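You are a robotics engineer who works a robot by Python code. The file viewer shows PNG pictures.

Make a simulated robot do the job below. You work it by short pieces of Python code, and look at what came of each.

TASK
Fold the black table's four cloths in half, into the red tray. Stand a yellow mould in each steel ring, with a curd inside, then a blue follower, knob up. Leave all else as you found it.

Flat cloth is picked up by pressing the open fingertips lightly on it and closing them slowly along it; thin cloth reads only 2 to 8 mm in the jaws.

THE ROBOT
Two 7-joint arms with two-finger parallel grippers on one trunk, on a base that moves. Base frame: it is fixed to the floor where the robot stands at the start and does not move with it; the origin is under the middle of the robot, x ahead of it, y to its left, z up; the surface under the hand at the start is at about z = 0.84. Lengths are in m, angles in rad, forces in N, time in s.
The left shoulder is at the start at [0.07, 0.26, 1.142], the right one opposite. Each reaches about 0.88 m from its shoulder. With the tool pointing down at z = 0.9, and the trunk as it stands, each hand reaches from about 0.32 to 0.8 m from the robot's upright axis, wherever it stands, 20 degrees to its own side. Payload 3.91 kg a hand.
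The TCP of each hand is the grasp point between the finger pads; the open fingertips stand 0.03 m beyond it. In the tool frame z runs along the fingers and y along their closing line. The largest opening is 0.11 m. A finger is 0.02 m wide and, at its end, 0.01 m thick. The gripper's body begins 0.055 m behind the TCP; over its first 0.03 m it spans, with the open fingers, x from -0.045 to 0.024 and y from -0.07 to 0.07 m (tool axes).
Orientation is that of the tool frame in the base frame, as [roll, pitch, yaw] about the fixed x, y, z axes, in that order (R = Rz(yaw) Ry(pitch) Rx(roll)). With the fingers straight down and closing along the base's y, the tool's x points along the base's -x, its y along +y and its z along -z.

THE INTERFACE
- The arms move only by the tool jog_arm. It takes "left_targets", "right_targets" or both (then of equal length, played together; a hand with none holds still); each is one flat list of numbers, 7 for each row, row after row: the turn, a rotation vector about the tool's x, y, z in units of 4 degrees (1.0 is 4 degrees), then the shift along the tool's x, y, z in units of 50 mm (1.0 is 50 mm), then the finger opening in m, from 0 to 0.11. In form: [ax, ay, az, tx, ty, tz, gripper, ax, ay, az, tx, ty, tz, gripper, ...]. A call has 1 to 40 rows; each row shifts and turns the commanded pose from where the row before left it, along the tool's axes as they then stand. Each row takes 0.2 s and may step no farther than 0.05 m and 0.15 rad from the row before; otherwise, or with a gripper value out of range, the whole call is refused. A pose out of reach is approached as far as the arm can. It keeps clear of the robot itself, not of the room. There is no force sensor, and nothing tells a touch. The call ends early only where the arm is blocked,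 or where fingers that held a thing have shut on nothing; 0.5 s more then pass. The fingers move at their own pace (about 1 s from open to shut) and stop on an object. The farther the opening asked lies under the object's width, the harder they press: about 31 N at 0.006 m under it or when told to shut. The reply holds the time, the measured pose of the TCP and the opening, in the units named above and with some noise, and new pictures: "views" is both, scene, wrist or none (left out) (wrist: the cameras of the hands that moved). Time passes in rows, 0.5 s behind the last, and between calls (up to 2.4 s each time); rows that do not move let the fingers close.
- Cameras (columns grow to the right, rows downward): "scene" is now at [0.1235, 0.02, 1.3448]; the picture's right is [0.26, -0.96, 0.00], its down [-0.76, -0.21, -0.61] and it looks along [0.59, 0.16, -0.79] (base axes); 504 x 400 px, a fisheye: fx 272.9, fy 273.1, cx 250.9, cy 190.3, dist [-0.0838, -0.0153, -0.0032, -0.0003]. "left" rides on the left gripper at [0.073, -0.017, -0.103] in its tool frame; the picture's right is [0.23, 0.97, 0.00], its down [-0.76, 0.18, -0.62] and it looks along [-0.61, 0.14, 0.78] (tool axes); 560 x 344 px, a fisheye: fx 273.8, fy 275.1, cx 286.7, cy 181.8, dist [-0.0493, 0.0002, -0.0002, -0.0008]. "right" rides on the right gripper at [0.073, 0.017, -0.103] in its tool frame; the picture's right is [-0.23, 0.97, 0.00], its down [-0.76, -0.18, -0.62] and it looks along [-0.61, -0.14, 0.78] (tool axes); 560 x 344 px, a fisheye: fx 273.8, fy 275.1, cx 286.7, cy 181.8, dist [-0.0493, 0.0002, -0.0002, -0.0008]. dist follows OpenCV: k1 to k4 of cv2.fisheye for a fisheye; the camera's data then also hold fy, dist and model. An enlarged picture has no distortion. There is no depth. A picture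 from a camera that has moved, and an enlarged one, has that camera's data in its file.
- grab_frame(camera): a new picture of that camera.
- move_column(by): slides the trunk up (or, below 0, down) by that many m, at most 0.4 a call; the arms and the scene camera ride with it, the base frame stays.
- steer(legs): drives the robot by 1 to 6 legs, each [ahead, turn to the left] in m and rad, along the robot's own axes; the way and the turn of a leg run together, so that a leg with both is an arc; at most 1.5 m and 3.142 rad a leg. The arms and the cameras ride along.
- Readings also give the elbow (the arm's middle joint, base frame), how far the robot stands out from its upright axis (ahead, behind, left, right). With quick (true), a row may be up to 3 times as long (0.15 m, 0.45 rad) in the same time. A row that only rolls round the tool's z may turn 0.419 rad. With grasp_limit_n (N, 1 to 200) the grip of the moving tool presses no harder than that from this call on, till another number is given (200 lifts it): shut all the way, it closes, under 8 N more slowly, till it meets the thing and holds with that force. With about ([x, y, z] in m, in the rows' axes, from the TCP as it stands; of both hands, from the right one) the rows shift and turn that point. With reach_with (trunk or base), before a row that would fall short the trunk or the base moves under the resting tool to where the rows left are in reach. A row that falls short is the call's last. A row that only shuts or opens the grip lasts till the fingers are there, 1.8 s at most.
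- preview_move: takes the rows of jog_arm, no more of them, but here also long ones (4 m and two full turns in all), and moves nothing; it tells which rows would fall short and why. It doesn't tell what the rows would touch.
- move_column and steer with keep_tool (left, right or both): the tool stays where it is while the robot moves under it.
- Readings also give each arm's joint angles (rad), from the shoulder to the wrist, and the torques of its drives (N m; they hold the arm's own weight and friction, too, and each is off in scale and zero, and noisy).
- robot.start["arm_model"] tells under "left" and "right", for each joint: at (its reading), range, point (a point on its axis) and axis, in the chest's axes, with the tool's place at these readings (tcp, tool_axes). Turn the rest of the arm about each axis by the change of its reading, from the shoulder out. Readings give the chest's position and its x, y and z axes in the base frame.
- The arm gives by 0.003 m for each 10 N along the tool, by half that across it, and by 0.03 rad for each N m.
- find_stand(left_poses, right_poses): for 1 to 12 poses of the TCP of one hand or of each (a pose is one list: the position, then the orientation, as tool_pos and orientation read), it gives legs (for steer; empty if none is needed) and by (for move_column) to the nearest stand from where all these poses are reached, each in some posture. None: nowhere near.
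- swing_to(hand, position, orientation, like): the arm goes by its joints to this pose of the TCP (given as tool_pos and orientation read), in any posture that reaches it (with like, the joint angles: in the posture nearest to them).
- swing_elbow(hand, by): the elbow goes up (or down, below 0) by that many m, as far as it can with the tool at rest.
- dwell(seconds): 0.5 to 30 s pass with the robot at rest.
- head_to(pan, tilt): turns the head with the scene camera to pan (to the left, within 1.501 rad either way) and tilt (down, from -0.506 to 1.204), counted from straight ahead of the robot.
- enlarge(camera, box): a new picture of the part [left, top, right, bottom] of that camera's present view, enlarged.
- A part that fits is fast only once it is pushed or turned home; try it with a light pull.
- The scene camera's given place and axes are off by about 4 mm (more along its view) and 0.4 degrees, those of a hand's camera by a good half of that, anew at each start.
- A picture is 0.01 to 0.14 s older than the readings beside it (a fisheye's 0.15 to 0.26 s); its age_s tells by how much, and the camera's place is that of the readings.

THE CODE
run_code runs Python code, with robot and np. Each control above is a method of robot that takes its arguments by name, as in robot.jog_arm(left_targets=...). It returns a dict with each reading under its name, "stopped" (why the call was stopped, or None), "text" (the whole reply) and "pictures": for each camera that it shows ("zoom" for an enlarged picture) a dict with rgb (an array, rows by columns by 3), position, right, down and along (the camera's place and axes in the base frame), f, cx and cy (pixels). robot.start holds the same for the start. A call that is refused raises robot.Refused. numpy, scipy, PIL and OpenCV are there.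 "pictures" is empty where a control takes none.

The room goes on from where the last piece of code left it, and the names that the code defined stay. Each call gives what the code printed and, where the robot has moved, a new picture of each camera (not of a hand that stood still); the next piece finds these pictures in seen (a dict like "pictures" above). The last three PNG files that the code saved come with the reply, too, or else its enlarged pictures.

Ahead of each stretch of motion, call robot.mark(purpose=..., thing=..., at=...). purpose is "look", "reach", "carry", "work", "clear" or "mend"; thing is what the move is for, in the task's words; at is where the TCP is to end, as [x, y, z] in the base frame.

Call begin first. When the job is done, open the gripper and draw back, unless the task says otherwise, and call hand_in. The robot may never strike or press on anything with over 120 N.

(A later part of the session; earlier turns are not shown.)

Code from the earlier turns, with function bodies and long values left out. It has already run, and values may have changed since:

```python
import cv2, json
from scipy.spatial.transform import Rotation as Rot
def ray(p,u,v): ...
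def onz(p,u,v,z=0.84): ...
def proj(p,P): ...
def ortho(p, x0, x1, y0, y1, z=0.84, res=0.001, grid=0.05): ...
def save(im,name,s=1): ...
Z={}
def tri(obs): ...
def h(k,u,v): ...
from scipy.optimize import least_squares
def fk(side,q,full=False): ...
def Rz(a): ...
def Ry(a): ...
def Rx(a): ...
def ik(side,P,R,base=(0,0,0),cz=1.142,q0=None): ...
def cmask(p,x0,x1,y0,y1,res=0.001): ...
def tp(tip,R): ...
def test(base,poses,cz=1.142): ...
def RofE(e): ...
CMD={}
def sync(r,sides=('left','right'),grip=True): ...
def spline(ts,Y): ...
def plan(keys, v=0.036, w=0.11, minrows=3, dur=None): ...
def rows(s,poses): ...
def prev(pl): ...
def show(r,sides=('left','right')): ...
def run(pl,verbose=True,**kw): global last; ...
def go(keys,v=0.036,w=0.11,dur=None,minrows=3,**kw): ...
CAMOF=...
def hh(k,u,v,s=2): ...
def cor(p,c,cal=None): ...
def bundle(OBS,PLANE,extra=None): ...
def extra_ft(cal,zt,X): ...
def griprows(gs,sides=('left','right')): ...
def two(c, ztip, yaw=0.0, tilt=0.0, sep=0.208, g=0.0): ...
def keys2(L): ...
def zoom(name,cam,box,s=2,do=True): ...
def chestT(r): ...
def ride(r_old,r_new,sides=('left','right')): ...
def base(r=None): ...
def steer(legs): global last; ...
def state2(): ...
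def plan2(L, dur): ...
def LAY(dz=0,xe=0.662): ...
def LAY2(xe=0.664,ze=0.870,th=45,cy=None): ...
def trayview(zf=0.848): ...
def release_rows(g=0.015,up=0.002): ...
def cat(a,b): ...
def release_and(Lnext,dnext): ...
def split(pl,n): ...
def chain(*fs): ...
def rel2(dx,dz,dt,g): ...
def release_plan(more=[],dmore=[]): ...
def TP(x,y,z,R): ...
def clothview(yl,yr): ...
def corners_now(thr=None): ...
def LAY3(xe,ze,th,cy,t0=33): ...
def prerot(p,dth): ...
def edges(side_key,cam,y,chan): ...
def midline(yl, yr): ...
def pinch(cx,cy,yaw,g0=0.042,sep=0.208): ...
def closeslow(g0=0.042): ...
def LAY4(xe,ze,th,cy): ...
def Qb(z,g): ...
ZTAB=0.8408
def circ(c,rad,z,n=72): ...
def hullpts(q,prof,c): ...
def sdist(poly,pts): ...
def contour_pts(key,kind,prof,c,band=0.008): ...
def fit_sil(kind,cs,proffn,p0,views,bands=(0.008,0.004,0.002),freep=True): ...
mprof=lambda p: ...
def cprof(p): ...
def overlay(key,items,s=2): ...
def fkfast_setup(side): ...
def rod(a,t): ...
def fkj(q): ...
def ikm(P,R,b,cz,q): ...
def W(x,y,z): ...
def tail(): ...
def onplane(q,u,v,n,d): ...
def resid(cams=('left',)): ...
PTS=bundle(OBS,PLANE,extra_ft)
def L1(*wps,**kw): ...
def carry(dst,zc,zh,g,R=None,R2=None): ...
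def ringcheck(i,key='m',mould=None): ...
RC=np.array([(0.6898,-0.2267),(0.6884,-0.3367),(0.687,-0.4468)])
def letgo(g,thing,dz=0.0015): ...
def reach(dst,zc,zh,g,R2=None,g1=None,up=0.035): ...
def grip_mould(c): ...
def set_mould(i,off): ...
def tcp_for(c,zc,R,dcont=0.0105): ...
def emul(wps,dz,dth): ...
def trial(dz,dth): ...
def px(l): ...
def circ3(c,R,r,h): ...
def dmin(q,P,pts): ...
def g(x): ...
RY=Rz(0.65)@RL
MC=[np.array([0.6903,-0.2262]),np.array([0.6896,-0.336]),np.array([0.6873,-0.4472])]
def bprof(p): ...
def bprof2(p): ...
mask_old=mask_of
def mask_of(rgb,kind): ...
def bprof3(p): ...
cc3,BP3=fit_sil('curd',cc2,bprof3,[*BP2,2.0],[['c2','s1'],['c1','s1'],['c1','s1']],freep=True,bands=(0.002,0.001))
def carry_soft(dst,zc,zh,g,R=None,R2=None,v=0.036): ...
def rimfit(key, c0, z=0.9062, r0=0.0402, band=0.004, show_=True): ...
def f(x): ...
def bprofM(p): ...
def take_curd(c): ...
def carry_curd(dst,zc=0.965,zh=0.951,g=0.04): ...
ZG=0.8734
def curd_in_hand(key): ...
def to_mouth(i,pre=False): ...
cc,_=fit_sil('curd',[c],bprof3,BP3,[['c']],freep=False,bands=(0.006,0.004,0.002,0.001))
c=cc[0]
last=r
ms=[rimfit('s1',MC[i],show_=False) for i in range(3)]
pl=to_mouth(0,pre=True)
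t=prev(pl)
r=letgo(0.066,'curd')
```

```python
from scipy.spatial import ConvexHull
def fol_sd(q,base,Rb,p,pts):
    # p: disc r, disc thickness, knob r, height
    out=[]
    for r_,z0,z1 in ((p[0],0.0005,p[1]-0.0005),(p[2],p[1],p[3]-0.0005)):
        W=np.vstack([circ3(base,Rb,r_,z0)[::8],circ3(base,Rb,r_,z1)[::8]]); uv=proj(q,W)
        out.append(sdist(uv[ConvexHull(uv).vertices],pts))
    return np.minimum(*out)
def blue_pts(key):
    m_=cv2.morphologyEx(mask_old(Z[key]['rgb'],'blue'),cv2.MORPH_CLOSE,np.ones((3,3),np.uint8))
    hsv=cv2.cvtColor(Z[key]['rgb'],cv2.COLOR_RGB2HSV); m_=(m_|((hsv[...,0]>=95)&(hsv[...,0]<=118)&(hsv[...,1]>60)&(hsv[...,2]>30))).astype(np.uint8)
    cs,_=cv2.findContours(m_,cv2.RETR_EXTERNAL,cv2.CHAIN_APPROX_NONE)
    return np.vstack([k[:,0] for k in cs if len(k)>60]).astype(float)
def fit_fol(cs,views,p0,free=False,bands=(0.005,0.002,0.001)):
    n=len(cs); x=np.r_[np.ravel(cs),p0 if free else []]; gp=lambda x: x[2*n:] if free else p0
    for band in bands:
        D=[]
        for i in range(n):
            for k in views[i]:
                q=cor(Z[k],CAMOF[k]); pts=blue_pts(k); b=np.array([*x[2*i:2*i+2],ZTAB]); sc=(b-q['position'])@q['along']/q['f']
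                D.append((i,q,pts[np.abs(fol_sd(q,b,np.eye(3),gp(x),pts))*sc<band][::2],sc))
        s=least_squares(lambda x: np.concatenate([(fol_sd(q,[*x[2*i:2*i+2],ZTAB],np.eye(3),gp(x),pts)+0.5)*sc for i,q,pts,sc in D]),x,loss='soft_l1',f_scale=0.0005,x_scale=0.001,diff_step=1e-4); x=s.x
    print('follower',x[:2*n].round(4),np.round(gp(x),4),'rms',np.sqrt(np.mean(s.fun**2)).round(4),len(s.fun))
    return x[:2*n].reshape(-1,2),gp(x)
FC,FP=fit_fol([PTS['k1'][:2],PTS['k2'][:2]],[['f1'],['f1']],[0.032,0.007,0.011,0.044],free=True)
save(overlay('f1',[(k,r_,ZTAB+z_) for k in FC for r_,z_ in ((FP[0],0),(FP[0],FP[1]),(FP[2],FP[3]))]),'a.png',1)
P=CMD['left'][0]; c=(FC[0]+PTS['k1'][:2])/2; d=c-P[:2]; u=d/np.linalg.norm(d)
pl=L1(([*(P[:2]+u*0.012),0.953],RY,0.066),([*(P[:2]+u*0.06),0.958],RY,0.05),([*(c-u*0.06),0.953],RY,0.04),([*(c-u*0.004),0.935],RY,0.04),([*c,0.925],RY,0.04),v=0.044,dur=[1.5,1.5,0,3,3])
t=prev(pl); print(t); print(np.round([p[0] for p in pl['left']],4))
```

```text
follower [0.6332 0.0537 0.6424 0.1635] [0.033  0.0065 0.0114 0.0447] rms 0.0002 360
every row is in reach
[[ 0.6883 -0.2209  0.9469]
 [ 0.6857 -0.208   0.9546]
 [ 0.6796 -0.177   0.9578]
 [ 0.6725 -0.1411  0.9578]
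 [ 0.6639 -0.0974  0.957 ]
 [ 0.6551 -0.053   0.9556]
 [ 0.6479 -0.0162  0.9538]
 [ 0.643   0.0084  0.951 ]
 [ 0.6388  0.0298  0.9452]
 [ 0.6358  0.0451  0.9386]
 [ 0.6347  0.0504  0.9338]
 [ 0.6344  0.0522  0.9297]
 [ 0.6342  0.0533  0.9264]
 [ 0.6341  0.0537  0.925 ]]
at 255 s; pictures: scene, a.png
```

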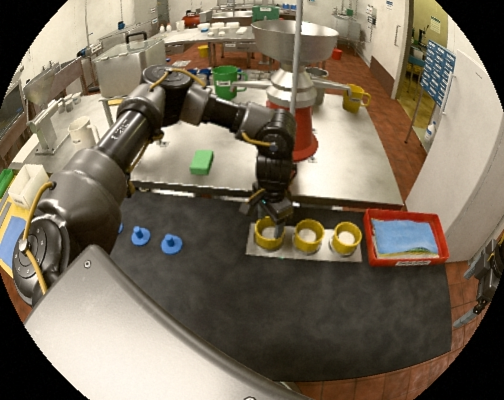

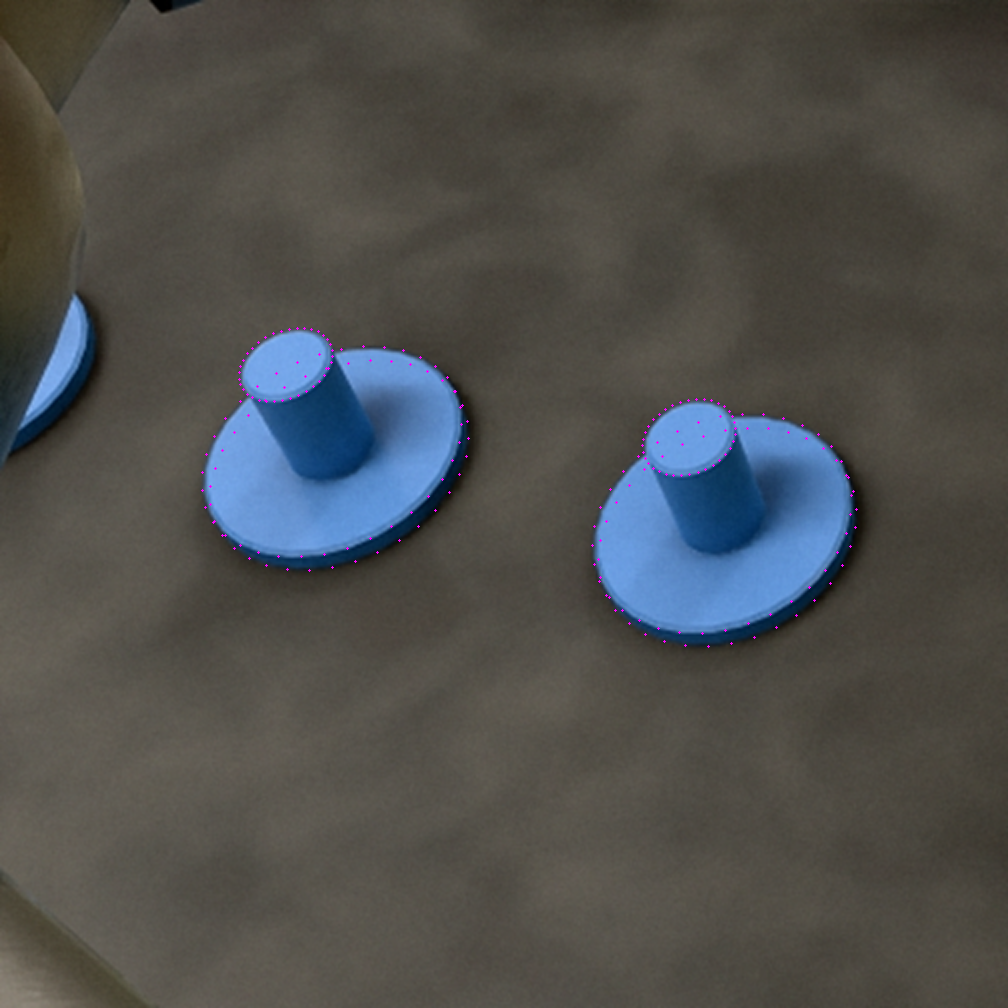

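```python
ZF=0.892
robot.mark(purpose='reach',thing='blue follower',at=[float(c[0]),float(c[1]),ZF])
r=run(pl)
zoom('f','left',[170,30,420,250],do=False)
fc,FP2=fit_fol([c],[['f']],FP,free=True)
save(overlay('f',[(k,r_,ZTAB+z_) for k in fc for r_,z_ in ((FP2[0],0),(FP2[0],FP2[1]),(FP2[2],FP2[3]),(FP2[2],FP2[1]))]),'a.png',1)
```

```text
left t 257.8 P [0.6342 0.0555 0.9248] err mm [ 0.1  1.8 -0.2] rot err [-0.003 -0.003 -0.003] g 0.0417 q [1.604, 1.368, -2.058, 2.133, -1.171, -0.232, 1.85] tq [6.57, 1.94, 6.03, -2.37, 0.18, 0.17, 0.04]
follower [0.635  0.0543] [0.0327 0.006  0.0116 0.0434] rms 0.0001 220
at 258 s; pictures: scene, left, a.png
```

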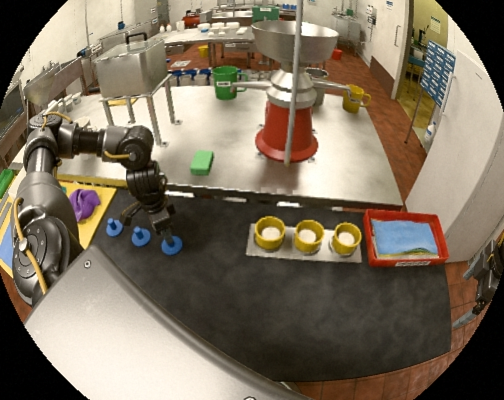

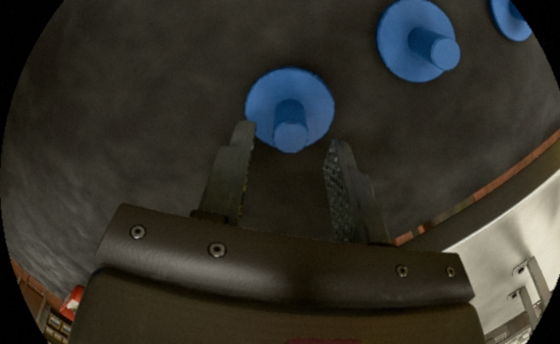

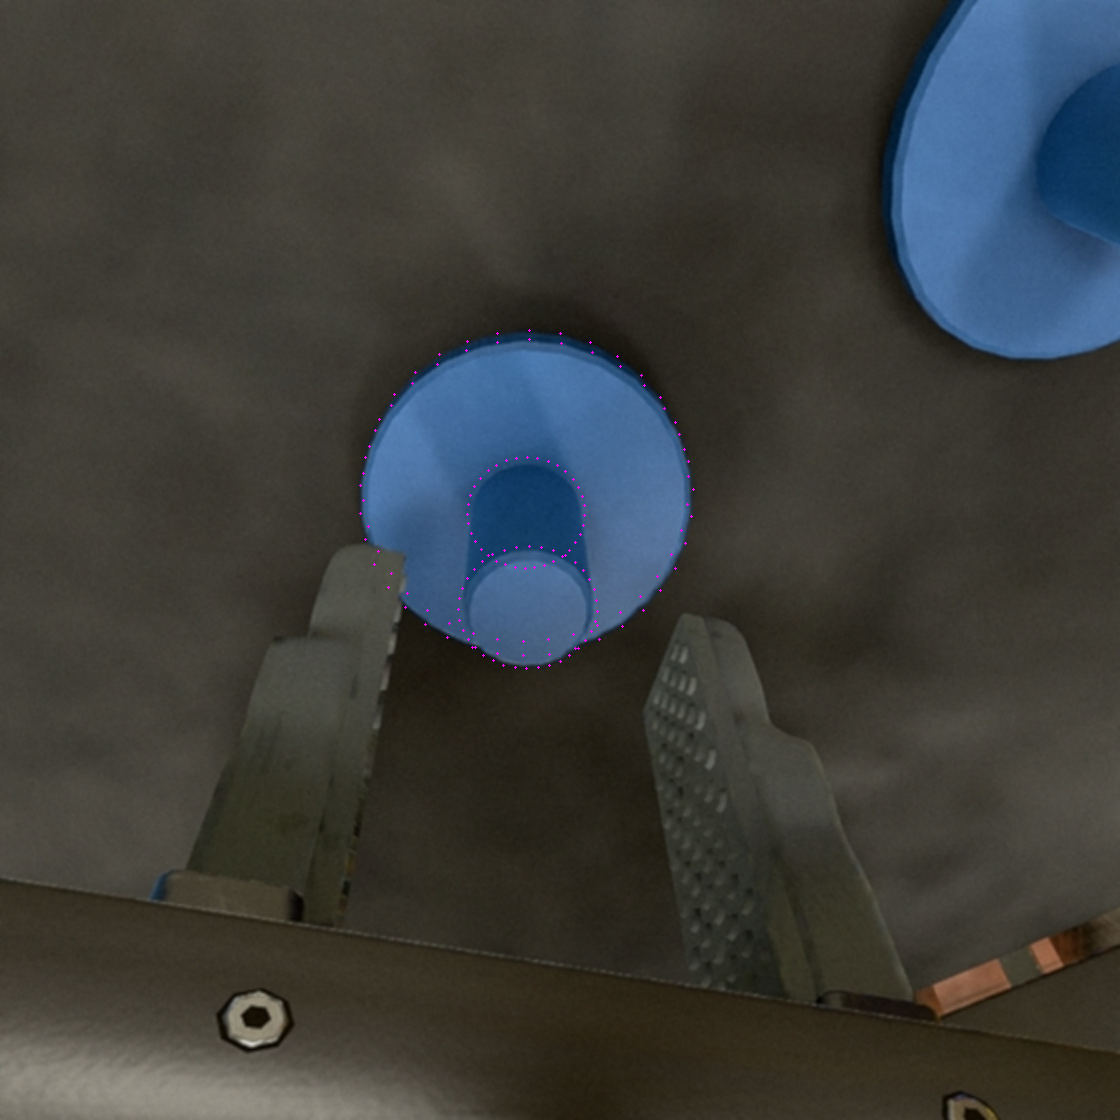

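```python
FP=np.array([0.0326,0.0062,0.0114,0.044]); ZF=0.890
def take_fol(c):
    e=np.array(last['left_tool_pos'][:2])-CMD['left'][0][:2]
    r=run(L1(([*(c-0.7*e),ZF],RY,0.034),dur=[4]))
    assert abs(r['left_tool_pos'][2]-ZF)<0.0015
    r=run(griprows([0.0],('left',)),grasp_limit_n=12)
    assert 0.018<r['left_grip_width']<0.026
    zoom('f','left',[170,30,420,250],do=False)
def fol_in_hand(key,show_=True):
    q=cor(Z[key],'left'); Pn=np.array(last['left_tool_pos']); Rn=Rot.from_euler('xyz',last['left_orientation']).as_matrix()
    pts=blue_pts(key); sc=0.16/q['f']
    x=np.r_[Pn[:2],Pn[2]-(ZF-ZTAB),0,0]; x0=x.copy()
    Rb=lambda x: Rot.from_rotvec([x[3],x[4],0]).as_matrix()
    for band in (0.004,0.0015,0.0008):
        p_=pts[np.abs(fol_sd(q,x[:3],Rb(x),FP,pts))*sc<band]
        s=least_squares(lambda x: np.r_[(fol_sd(q,x[:3],Rb(x),FP,p_)+0.5)*sc,(x[2]-x0[2])*3,x[3]*0.1,x[4]*0.1],x,loss='soft_l1',f_scale=0.0004,x_scale=[.001,.001,.001,.02,.02]); x=s.x
    print('disc bottom',x[:3].round(4),'tilt',x[3:].round(3),'off',(x[:3]-Pn).round(4),len(p_))
    if show_:
        im=cv2.resize(Z[key]['rgb'],None,fx=2,fy=2,interpolation=cv2.INTER_CUBIC)
        for r_,z_ in ((FP[0],0),(FP[0],FP[1]),(FP[2],FP[3])):
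            for a in ((proj(q,circ3(x[:3],Rb(x),r_,z_))+.5)*2-.5)[::12]: cv2.circle(im,(int(round(a[0])),int(round(a[1]))),1,(255,0,255),-1)
        save(im,'b.png',1)
    return x[:3]-Pn
take_fol(fc[0])
off=fol_in_hand('f')
```

```text
left t 259.0 P [0.635  0.0547 0.8893] err mm [ 0.1  1.7 -0.7] rot err [-0.001 -0.002 -0.001] g 0.0356 q [1.501, 1.326, -2.08, 2.061, -1.054, -0.276, 1.801] tq [7.38, 3.14, 5.36, -2.08, 0.18, 0.05, 0.08]
left t 260.4 P [0.6355 0.0542 0.8892] err mm [ 0.6  1.2 -0.8] rot err [-0.003  0.    -0.001] g 0.0207 q [1.499, 1.325, -2.079, 2.059, -1.054, -0.274, 1.801] tq [7.99, 2.75, 5.99, -2.65, 0.1, 0.25, 0.05]
disc bottom [0.6352 0.0542 0.8409] tilt [-0.002 -0.018] off [-0.0003 -0.     -0.0483] 439
at 260 s; pictures: scene, left, b.png
```

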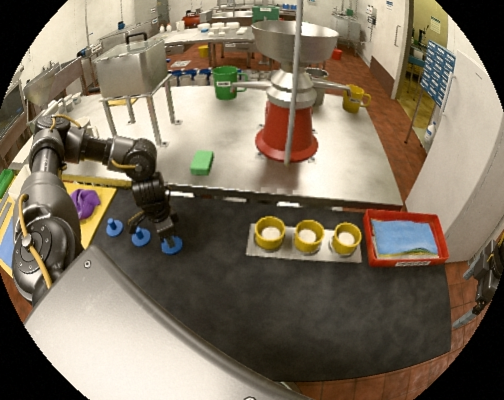

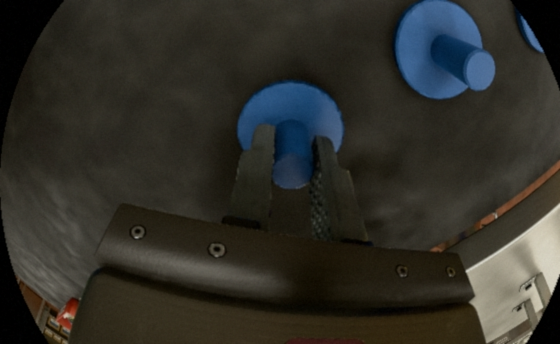

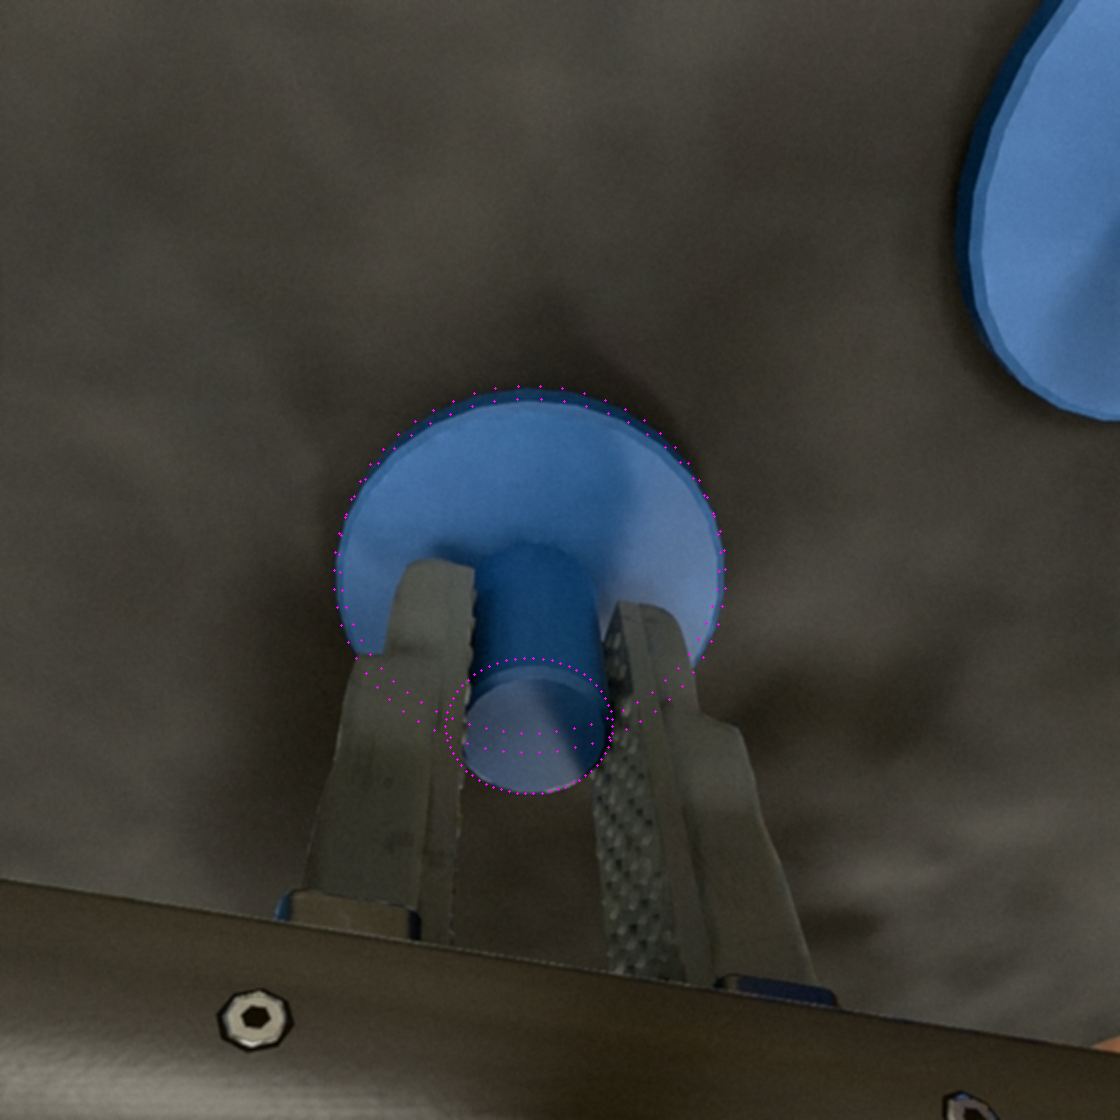

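```python
def carry_fol(i,off):
    P=CMD['left'][0]; R=RY; g=0.0; dst=MC[i]-off[:2]; zc=0.975
    d=dst-P[:2]; n=np.linalg.norm(d); u=d/n
    return L1(([*(P[:2]+u*0.006),P[2]+0.03],R,g),([*(P[:2]+u*0.10),zc-0.006],R,g),([*(dst-u*0.05),zc],R,g),([*(dst-u*0.003),0.967],R,g),([*dst,0.9625],R,g),v=0.044,dur=[2,3.5,0,2.5,2.5])
pl=carry_fol(2,off)
print(np.round([p[0] for p in pl['left']],4))
t=prev(pl); print(t); assert 'every row' in t
robot.mark(purpose='carry',thing='blue follower',at=[float(MC[2][0]),float(MC[2][1]),0.924])
r=run(pl)
zoom('f','left',[170,30,420,250],do=False); zoom('s1','scene',[290,205,380,270])
m=rimfit('f',MC[2]); off2=fol_in_hand('f')
```

```text
[[ 0.6351  0.0515  0.9   ]
 [ 0.6354  0.0478  0.9177]
 [ 0.6366  0.0372  0.9328]
 [ 0.639   0.0136  0.9494]
 [ 0.6422 -0.017   0.963 ]
 [ 0.6455 -0.0483  0.9691]
 [ 0.6491 -0.0827  0.9705]
 [ 0.6535 -0.1238  0.9716]
 [ 0.6582 -0.1693  0.9726]
 [ 0.6632 -0.2168  0.9734]
 [ 0.6682 -0.2641  0.9741]
 [ 0.6729 -0.309   0.9745]
 [ 0.6771 -0.3491  0.9748]
 [ 0.6806 -0.3821  0.975 ]
 [ 0.6831 -0.4068  0.9746]
 [ 0.6855 -0.4289  0.9715]
 [ 0.6869 -0.4429  0.9678]
 [ 0.6872 -0.4456  0.9654]
 [ 0.6874 -0.4469  0.9634]
 [ 0.6874 -0.4473  0.9625]]
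every row is in reach
left t 264.6 P [ 0.6876 -0.4463  0.9632] err mm [0.2 1.  0.7] rot err [-0.001 -0.002  0.001] g 0.0207 q [1.606, -0.031, -1.979, 1.005, -1.236, 0.243, 2.208] tq [22.48, 2.35, 5.57, -5.8, 0.2, 0.04, 0.09]
rim f [ 0.6876 -0.4472  0.0407] 58 90 rms 0.00045
disc bottom [ 0.6884 -0.4468  0.9129] tilt [ 0.004 -0.   ] off [ 0.0008 -0.0005 -0.0503] 466
at 265 s; pictures: scene, left, s1.png, a.png, b.png
```

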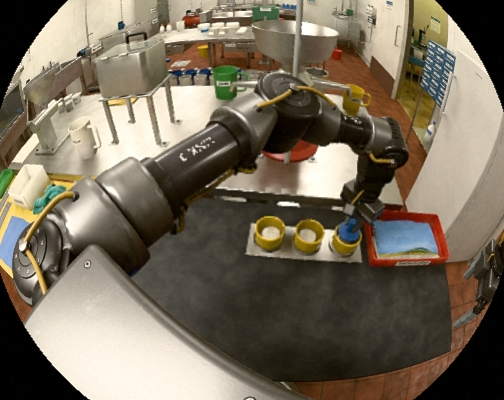

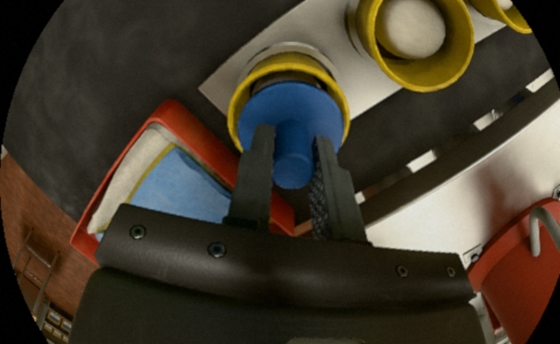

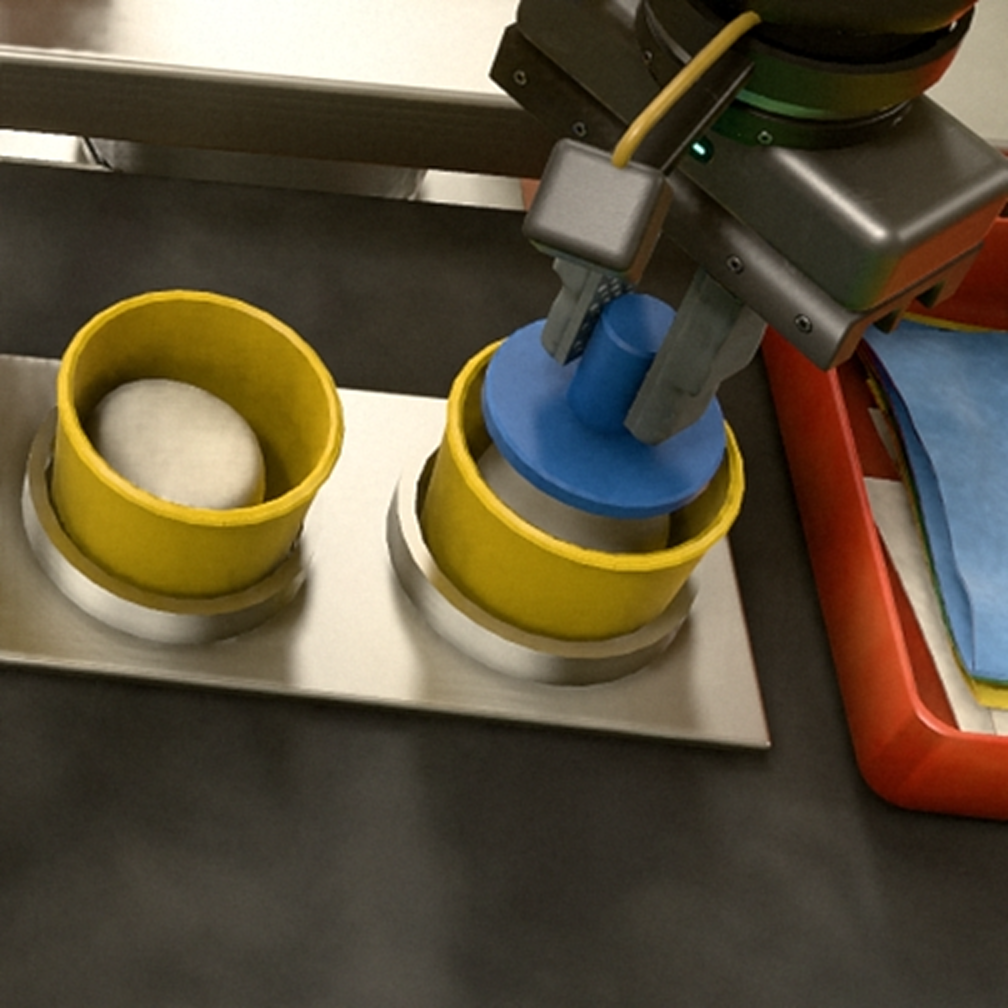

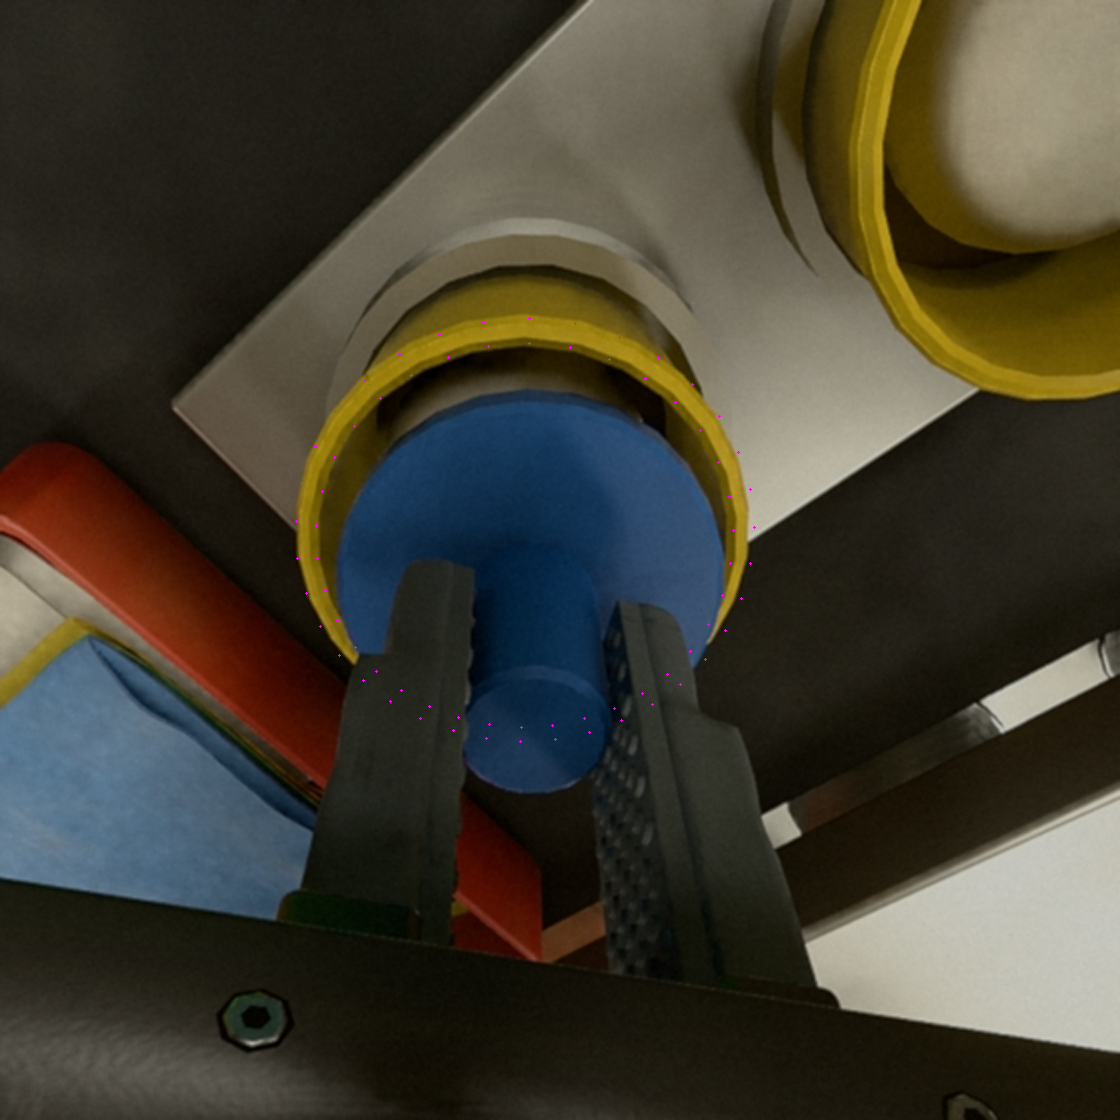

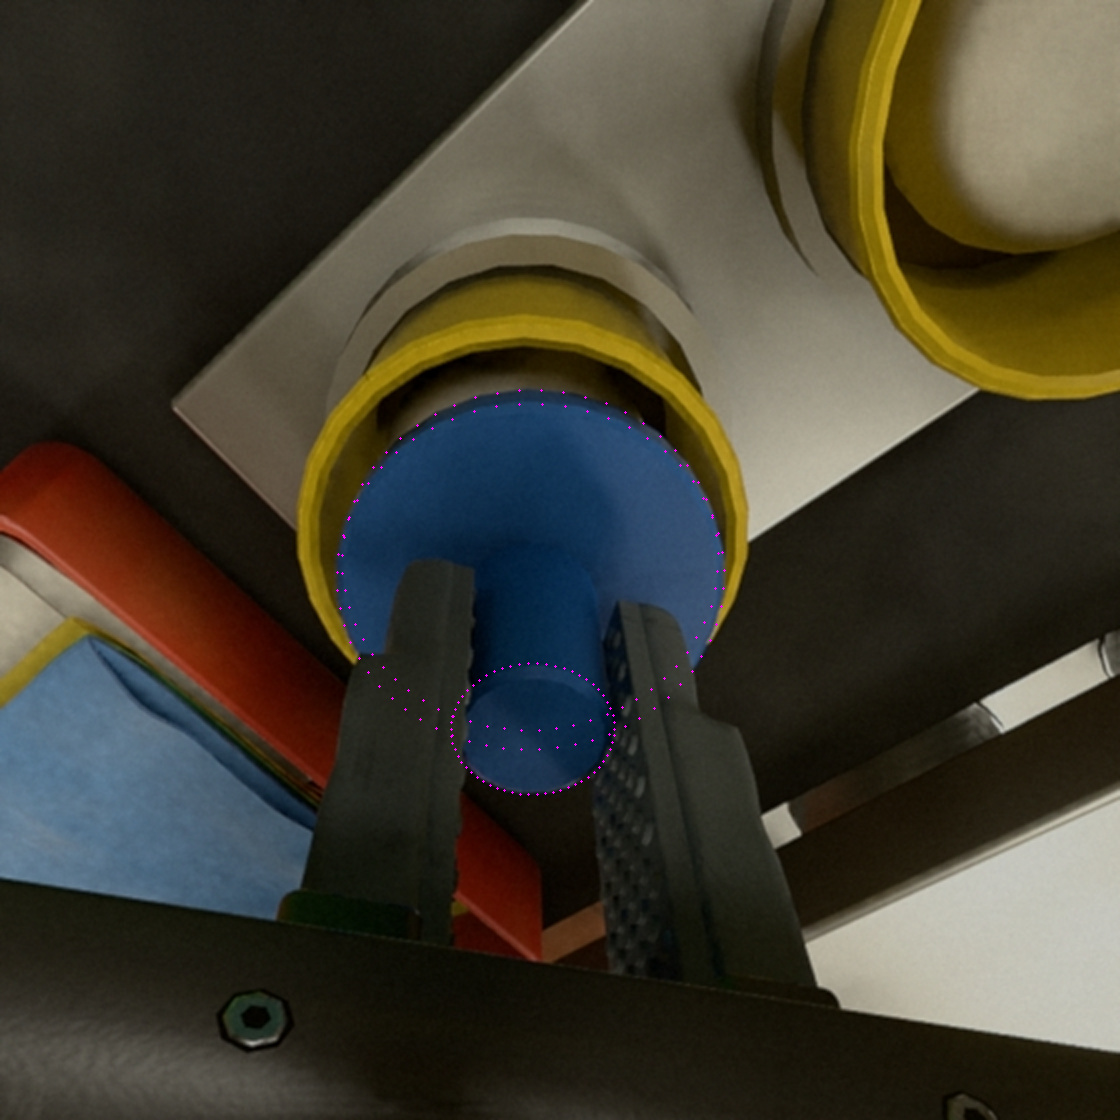

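```python
def set_fol(i,off,zb):
    e=np.array(last['left_tool_pos'][:2])-CMD['left'][0][:2]; t=MC[i]-off[:2]-0.8*e
    r=run(L1(([*t,0.952],RY,0.0),([*t,zb-off[2]],RY,0.0),dur=[1.5,3.5]))
    assert abs(r['left_tool_pos'][2]-(zb-off[2]))<0.0015
    return r
r=set_fol(2,off,0.8788)
zoom('f','left',[170,30,420,250],do=False); o1=fol_in_hand('f',False)
assert abs(o1[2]-off2[2])<0.003
r=letgo(0.034,'blue follower')
zoom('f2','left',[170,30,420,250],do=False); o2=fol_in_hand('f2'); zoom('s1','scene',[290,205,380,270])
```

```text
left t 266.3 P [ 0.6865 -0.4468  0.9291] err mm [-0.7  1.3  2. ] rot err [-0.001 -0.002  0.001] g 0.0213 q [1.562, -0.056, -2.047, 0.963, -1.164, 0.255, 2.211] tq [19.6, 2.42, 4.41, -5.89, 0.24, -0.01, 0.05]
Traceback (most recent call last):
  File "code121", line 6, in <module>
    r=set_fol(2,off,0.8788)
  File "code121", line 4, in set_fol
    assert abs(r['left_tool_pos'][2]-(zb-off[2]))<0.0015
           ^^^^^^^^^^^^^^^^^^^^^^^^^^^^^^^^^^^^^^^^^^^^^
AssertionError
at 266 s; pictures: scene, left
```

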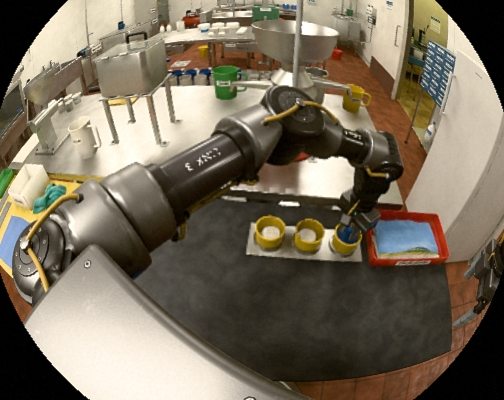

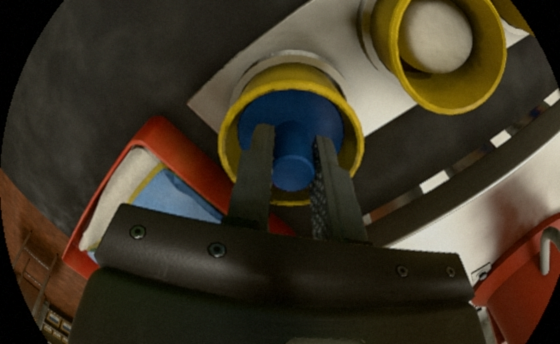

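```python
zoom('f','left',[170,30,420,250],do=False); o1=fol_in_hand('f'); zoom('s1','scene',[320,210,375,260]); m=rimfit('f',MC[2],show_=False)
```

```text
disc bottom [ 0.6894 -0.4492  0.8775] tilt [-0.005  0.004] off [ 0.0029 -0.0024 -0.0516] 286
rim f [ 0.687  -0.4473  0.0401] 58 86 rms 0.00017
at 266 s; pictures: b.png, s1.png
```

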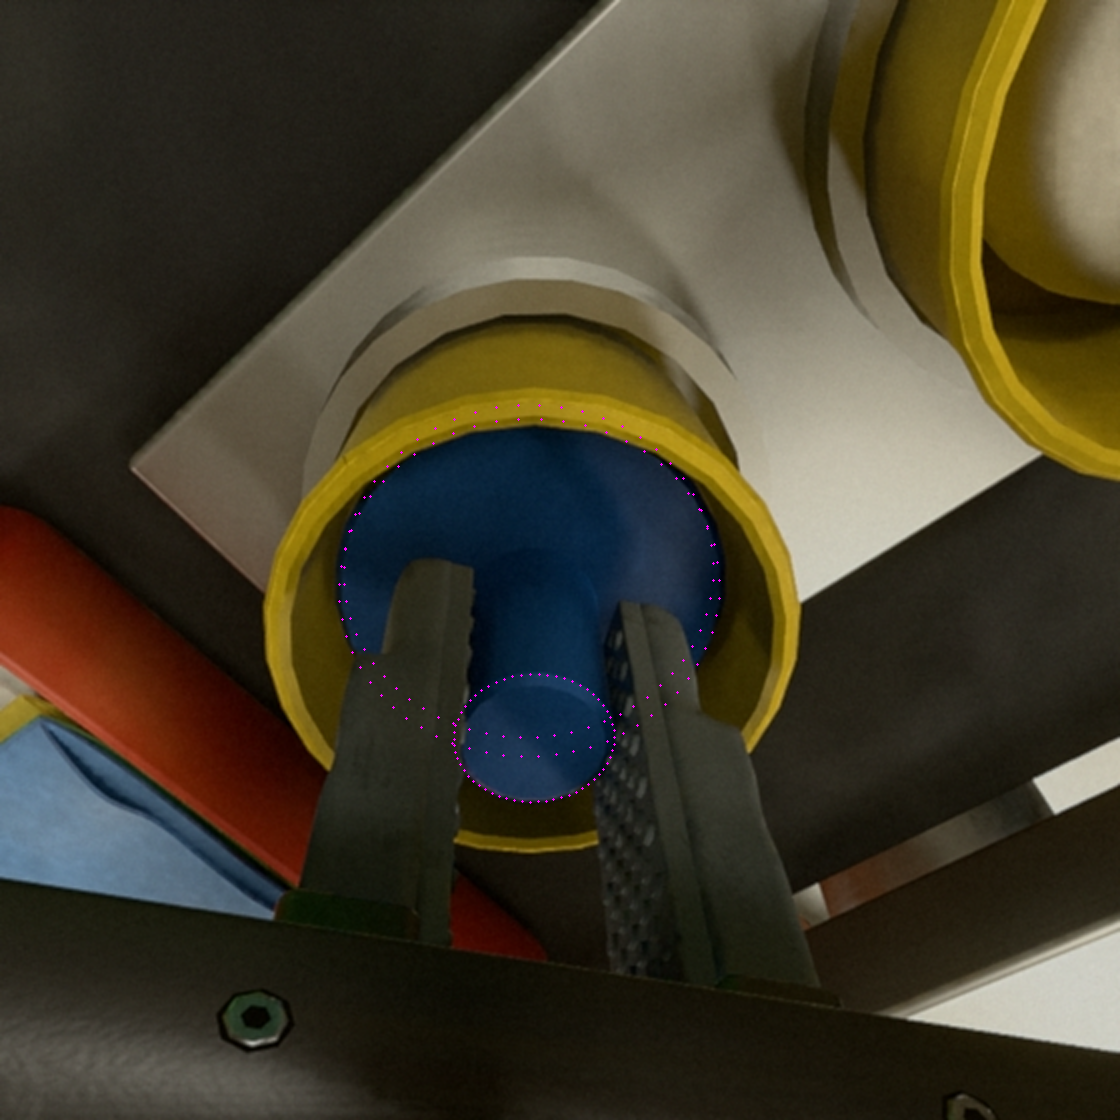

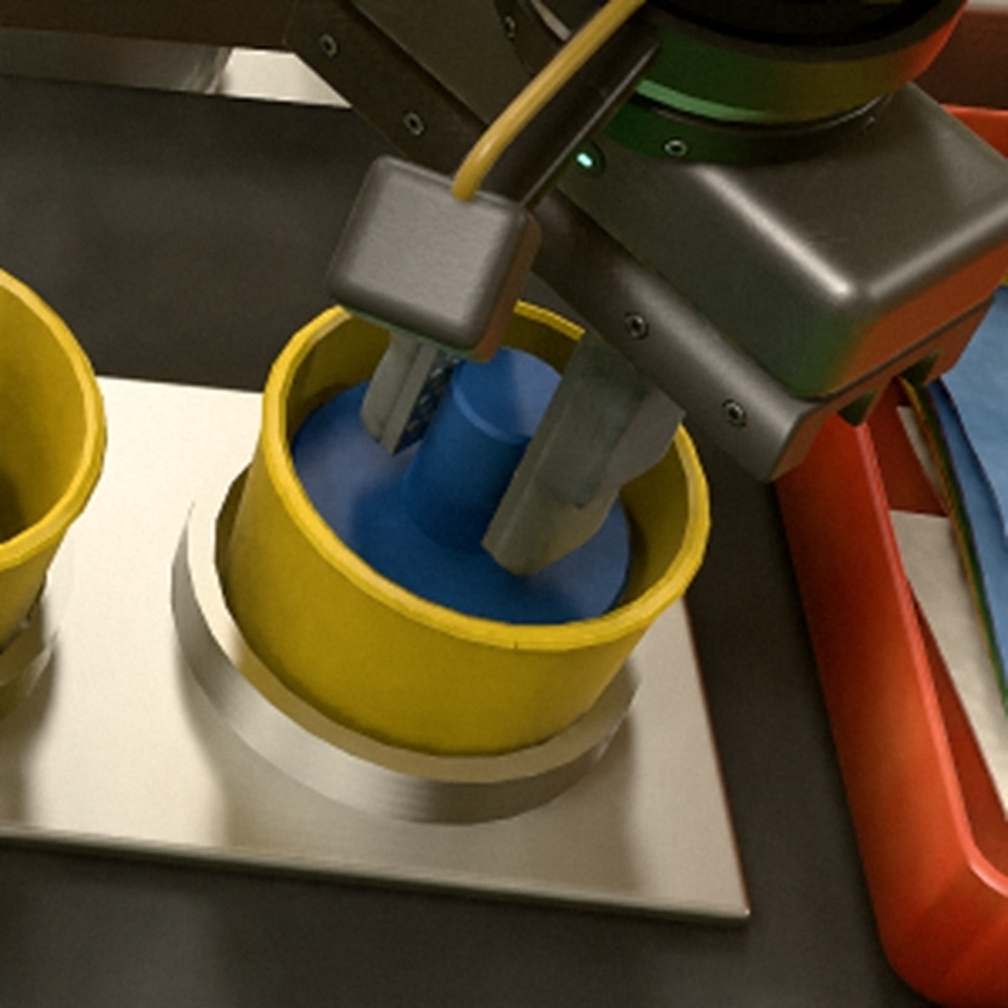

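```python
r=letgo(0.034,'blue follower'); show(r,['left'])
zoom('f2','left',[170,30,420,250]); zoom('s1','scene',[320,210,375,260])
```

```text
left t 266.8 P [ 0.6878 -0.4468  0.9273] err mm [0.6 1.3 0.2] rot err [-0.001 -0.002  0.001] g 0.0342 q [1.559, -0.056, -2.049, 0.958, -1.162, 0.255, 2.208] tq [23.05, 1.54, 5.29, -5.59, 0.08, 0.08, 0.14]
at 267 s; pictures: scene, left, f2.png, s1.png
```

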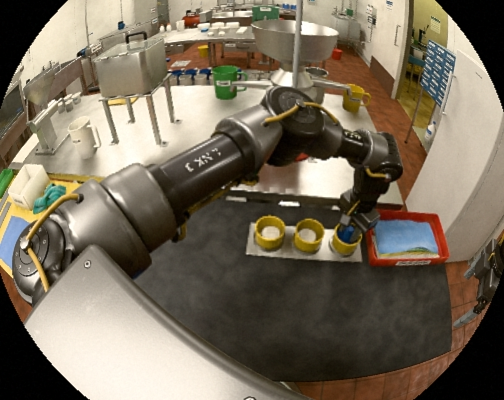

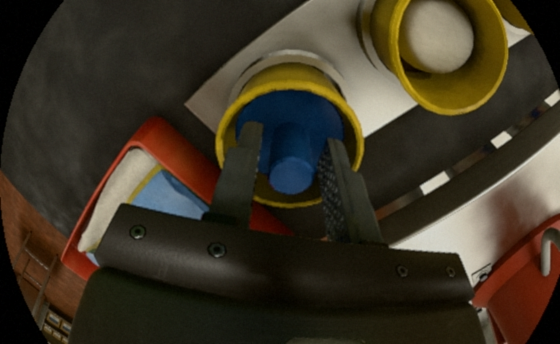

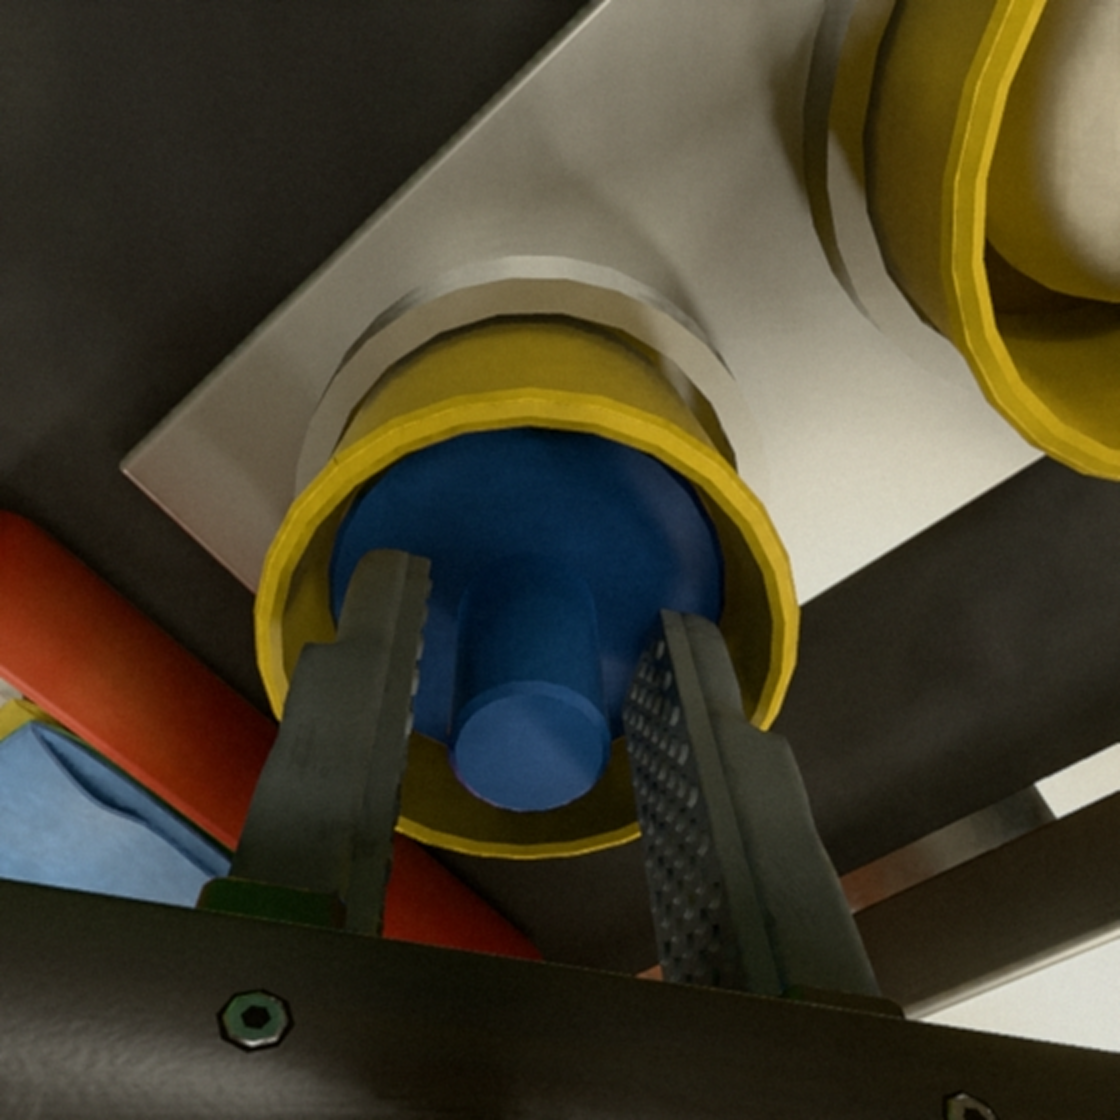

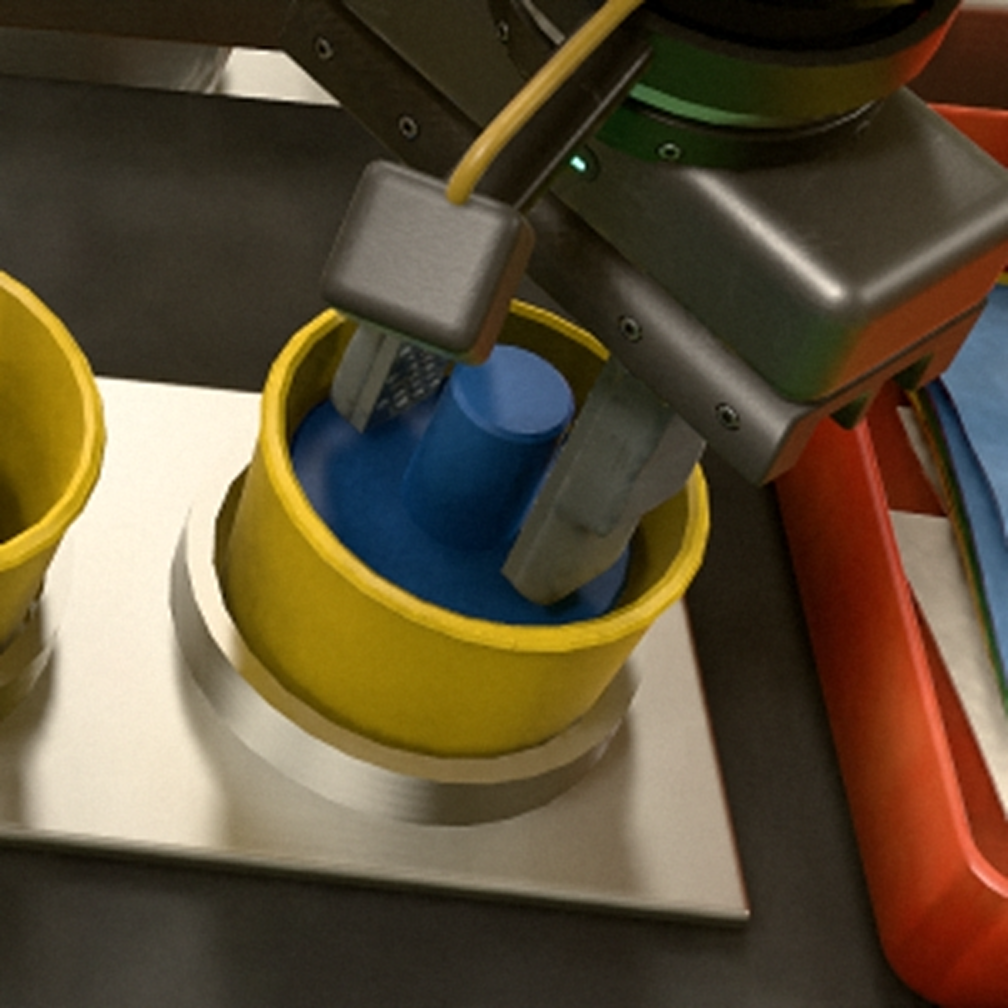

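```python
def tri2(obs):
    A=np.zeros((3,3)); b=np.zeros(3)
    for key,uv in obs:
        q=cor(Z[key],CAMOF[key]); d=ray(q,*px([uv])[0]); M=np.eye(3)-np.outer(d,d); A+=M; b+=M@q['position']
    return np.linalg.solve(A,b)
kt=tri2([('f2',(531,751)),('s1',(514,388))]); print('knob top',kt)
q=cor(Z['f2'],'left')
# from size: top face diameter
for z_ in (0.922,0.926,0.93): print(z_,onz(q,*px([(531,751)])[0],z_).round(4))
P=CMD['left'][0]; c=np.array([0.6442,0.164]); d=c-P[:2]; u=d/np.linalg.norm(d)
pl=L1(([*(P[:2]+u*0.001),0.962],RY,0.036),([*(P[:2]+u*0.06),0.975],RY,0.04),([*(c-u*0.06),0.955],RY,0.04),([*(c-u*0.004),0.935],RY,0.04),([*c,0.925],RY,0.04),v=0.044,dur=[2.5,2,0,3,3])
t=prev(pl); print(t); print(np.round([p[0] for p in pl['left']],4))
```

```text
knob top [ 0.68821795 -0.44792157  0.92650337]
0.922 [ 0.6905 -0.4494  0.922 ]
0.926 [ 0.688  -0.4475  0.926 ]
0.93 [ 0.6855 -0.4456  0.93  ]
every row is in reach
[[ 0.6872 -0.448   0.9363]
 [ 0.6872 -0.4476  0.9537]
 [ 0.687  -0.4441  0.965 ]
 [ 0.6849 -0.4155  0.9726]
 [ 0.6825 -0.3806  0.975 ]
 [ 0.6799 -0.3445  0.9747]
 [ 0.6771 -0.3035  0.9742]
 [ 0.6739 -0.2588  0.9733]
 [ 0.6706 -0.2116  0.9721]
 [ 0.6672 -0.1632  0.9706]
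 [ 0.6638 -0.1146  0.9689]
 [ 0.6605 -0.0672  0.9669]
 [ 0.6573 -0.022   0.9647]
 [ 0.6544  0.0196  0.9623]
 [ 0.6518  0.0566  0.9597]
 [ 0.6496  0.0877  0.9569]
 [ 0.6478  0.1123  0.9536]
 [ 0.6462  0.1353  0.9473]
 [ 0.645   0.1532  0.9398]
 [ 0.6445  0.1604  0.9343]
 [ 0.6443  0.1623  0.9299]
 [ 0.6442  0.1636  0.9264]
 [ 0.6442  0.164   0.925 ]]
at 267 s; pictures: scene
```

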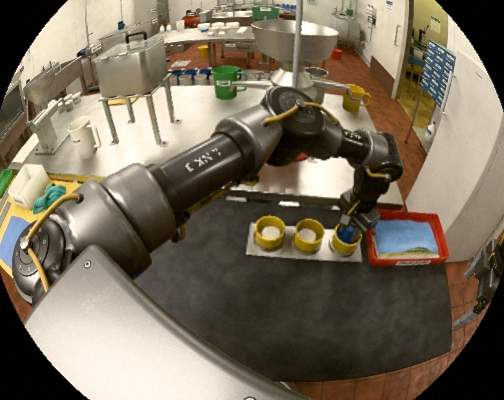

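```python
zoom('s2','scene',[245,210,330,260],do=False); zoom('h2','left',[350,0,520,125],do=False)
def fit_curd_in(i,keys):
    x=np.array([*MC[i],0.012])
    prof=lambda x:[(r_,z_+x[2]) for r_,z_ in bprof3(BP3)]
    D=[]
    for k in keys:
        q=cor(Z[k],CAMOF[k]); hsv=cv2.cvtColor(Z[k]['rgb'],cv2.COLOR_RGB2HSV); m_=((hsv[...,1]<150)&(hsv[...,2]>45)).astype(np.uint8)
        uvr=proj(q,circ(MC[i],0.0345,0.9062)); inside=np.zeros_like(m_); cv2.fillConvexPoly(inside,uvr.round().astype(np.int32),1)
        m_=cv2.morphologyEx(m_&inside,cv2.MORPH_OPEN,np.ones((5,5),np.uint8))
        cs,_=cv2.findContours(m_,cv2.RETR_EXTERNAL,cv2.CHAIN_APPROX_NONE); pts=max(cs,key=len)[:,0].astype(float)
        ctr=proj(q,np.array([[*MC[i],0.875]]))[0]; far=proj(q,np.array([[*MC[i],0.885]]))[0]-ctr; far/=np.linalg.norm(far)
        dd=(pts-ctr)/np.linalg.norm(pts-ctr,axis=1)[:,None]
        keep=(dd@far>-0.1)&(sdist(uvr[ConvexHull(uvr).vertices],pts)<-3)
        D.append((k,q,pts[keep][::2],(np.array([*MC[i],0.875])-q['position'])@q['along']/q['f']))
    s=least_squares(lambda x: np.concatenate([(sdist(hullpts(q,prof(x),x[:2]),p_)+0.5)*sc for k,q,p_,sc in D]),x,loss='soft_l1',f_scale=0.0005,x_scale=0.001,diff_step=1e-4)
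    print(i,s.x.round(4),'off',(s.x[:2]-MC[i]).round(4),'edge z',round(BP3[1]+s.x[2],4),'rms',np.sqrt(np.mean(s.fun**2)).round(4),[len(d[2]) for d in D])
    return s.x,D
x0,D0=fit_curd_in(0,['c','s2']); x1,D1=fit_curd_in(1,['h2','s2'])
it=lambda x:[(x[:2],r_,z_+x[2]) for r_,z_ in bprof3(BP3)[6::6]]
save(overlay('s2',it(x0)+it(x1)),'a.png',1); save(overlay('h2',it(x1)),'b.png',1); save(overlay('c',it(x0)),'o.png',1)
```

```text
0 [ 0.689  -0.231   0.0097] off [-0.0005 -0.0052] edge z 0.8761 rms 0.0008 [104, 68]
1 [ 0.6939 -0.3328  0.0065] off [0.0052 0.0034] edge z 0.8729 rms 0.0023 [116, 78]
at 267 s; pictures: a.png, b.png, o.png
```

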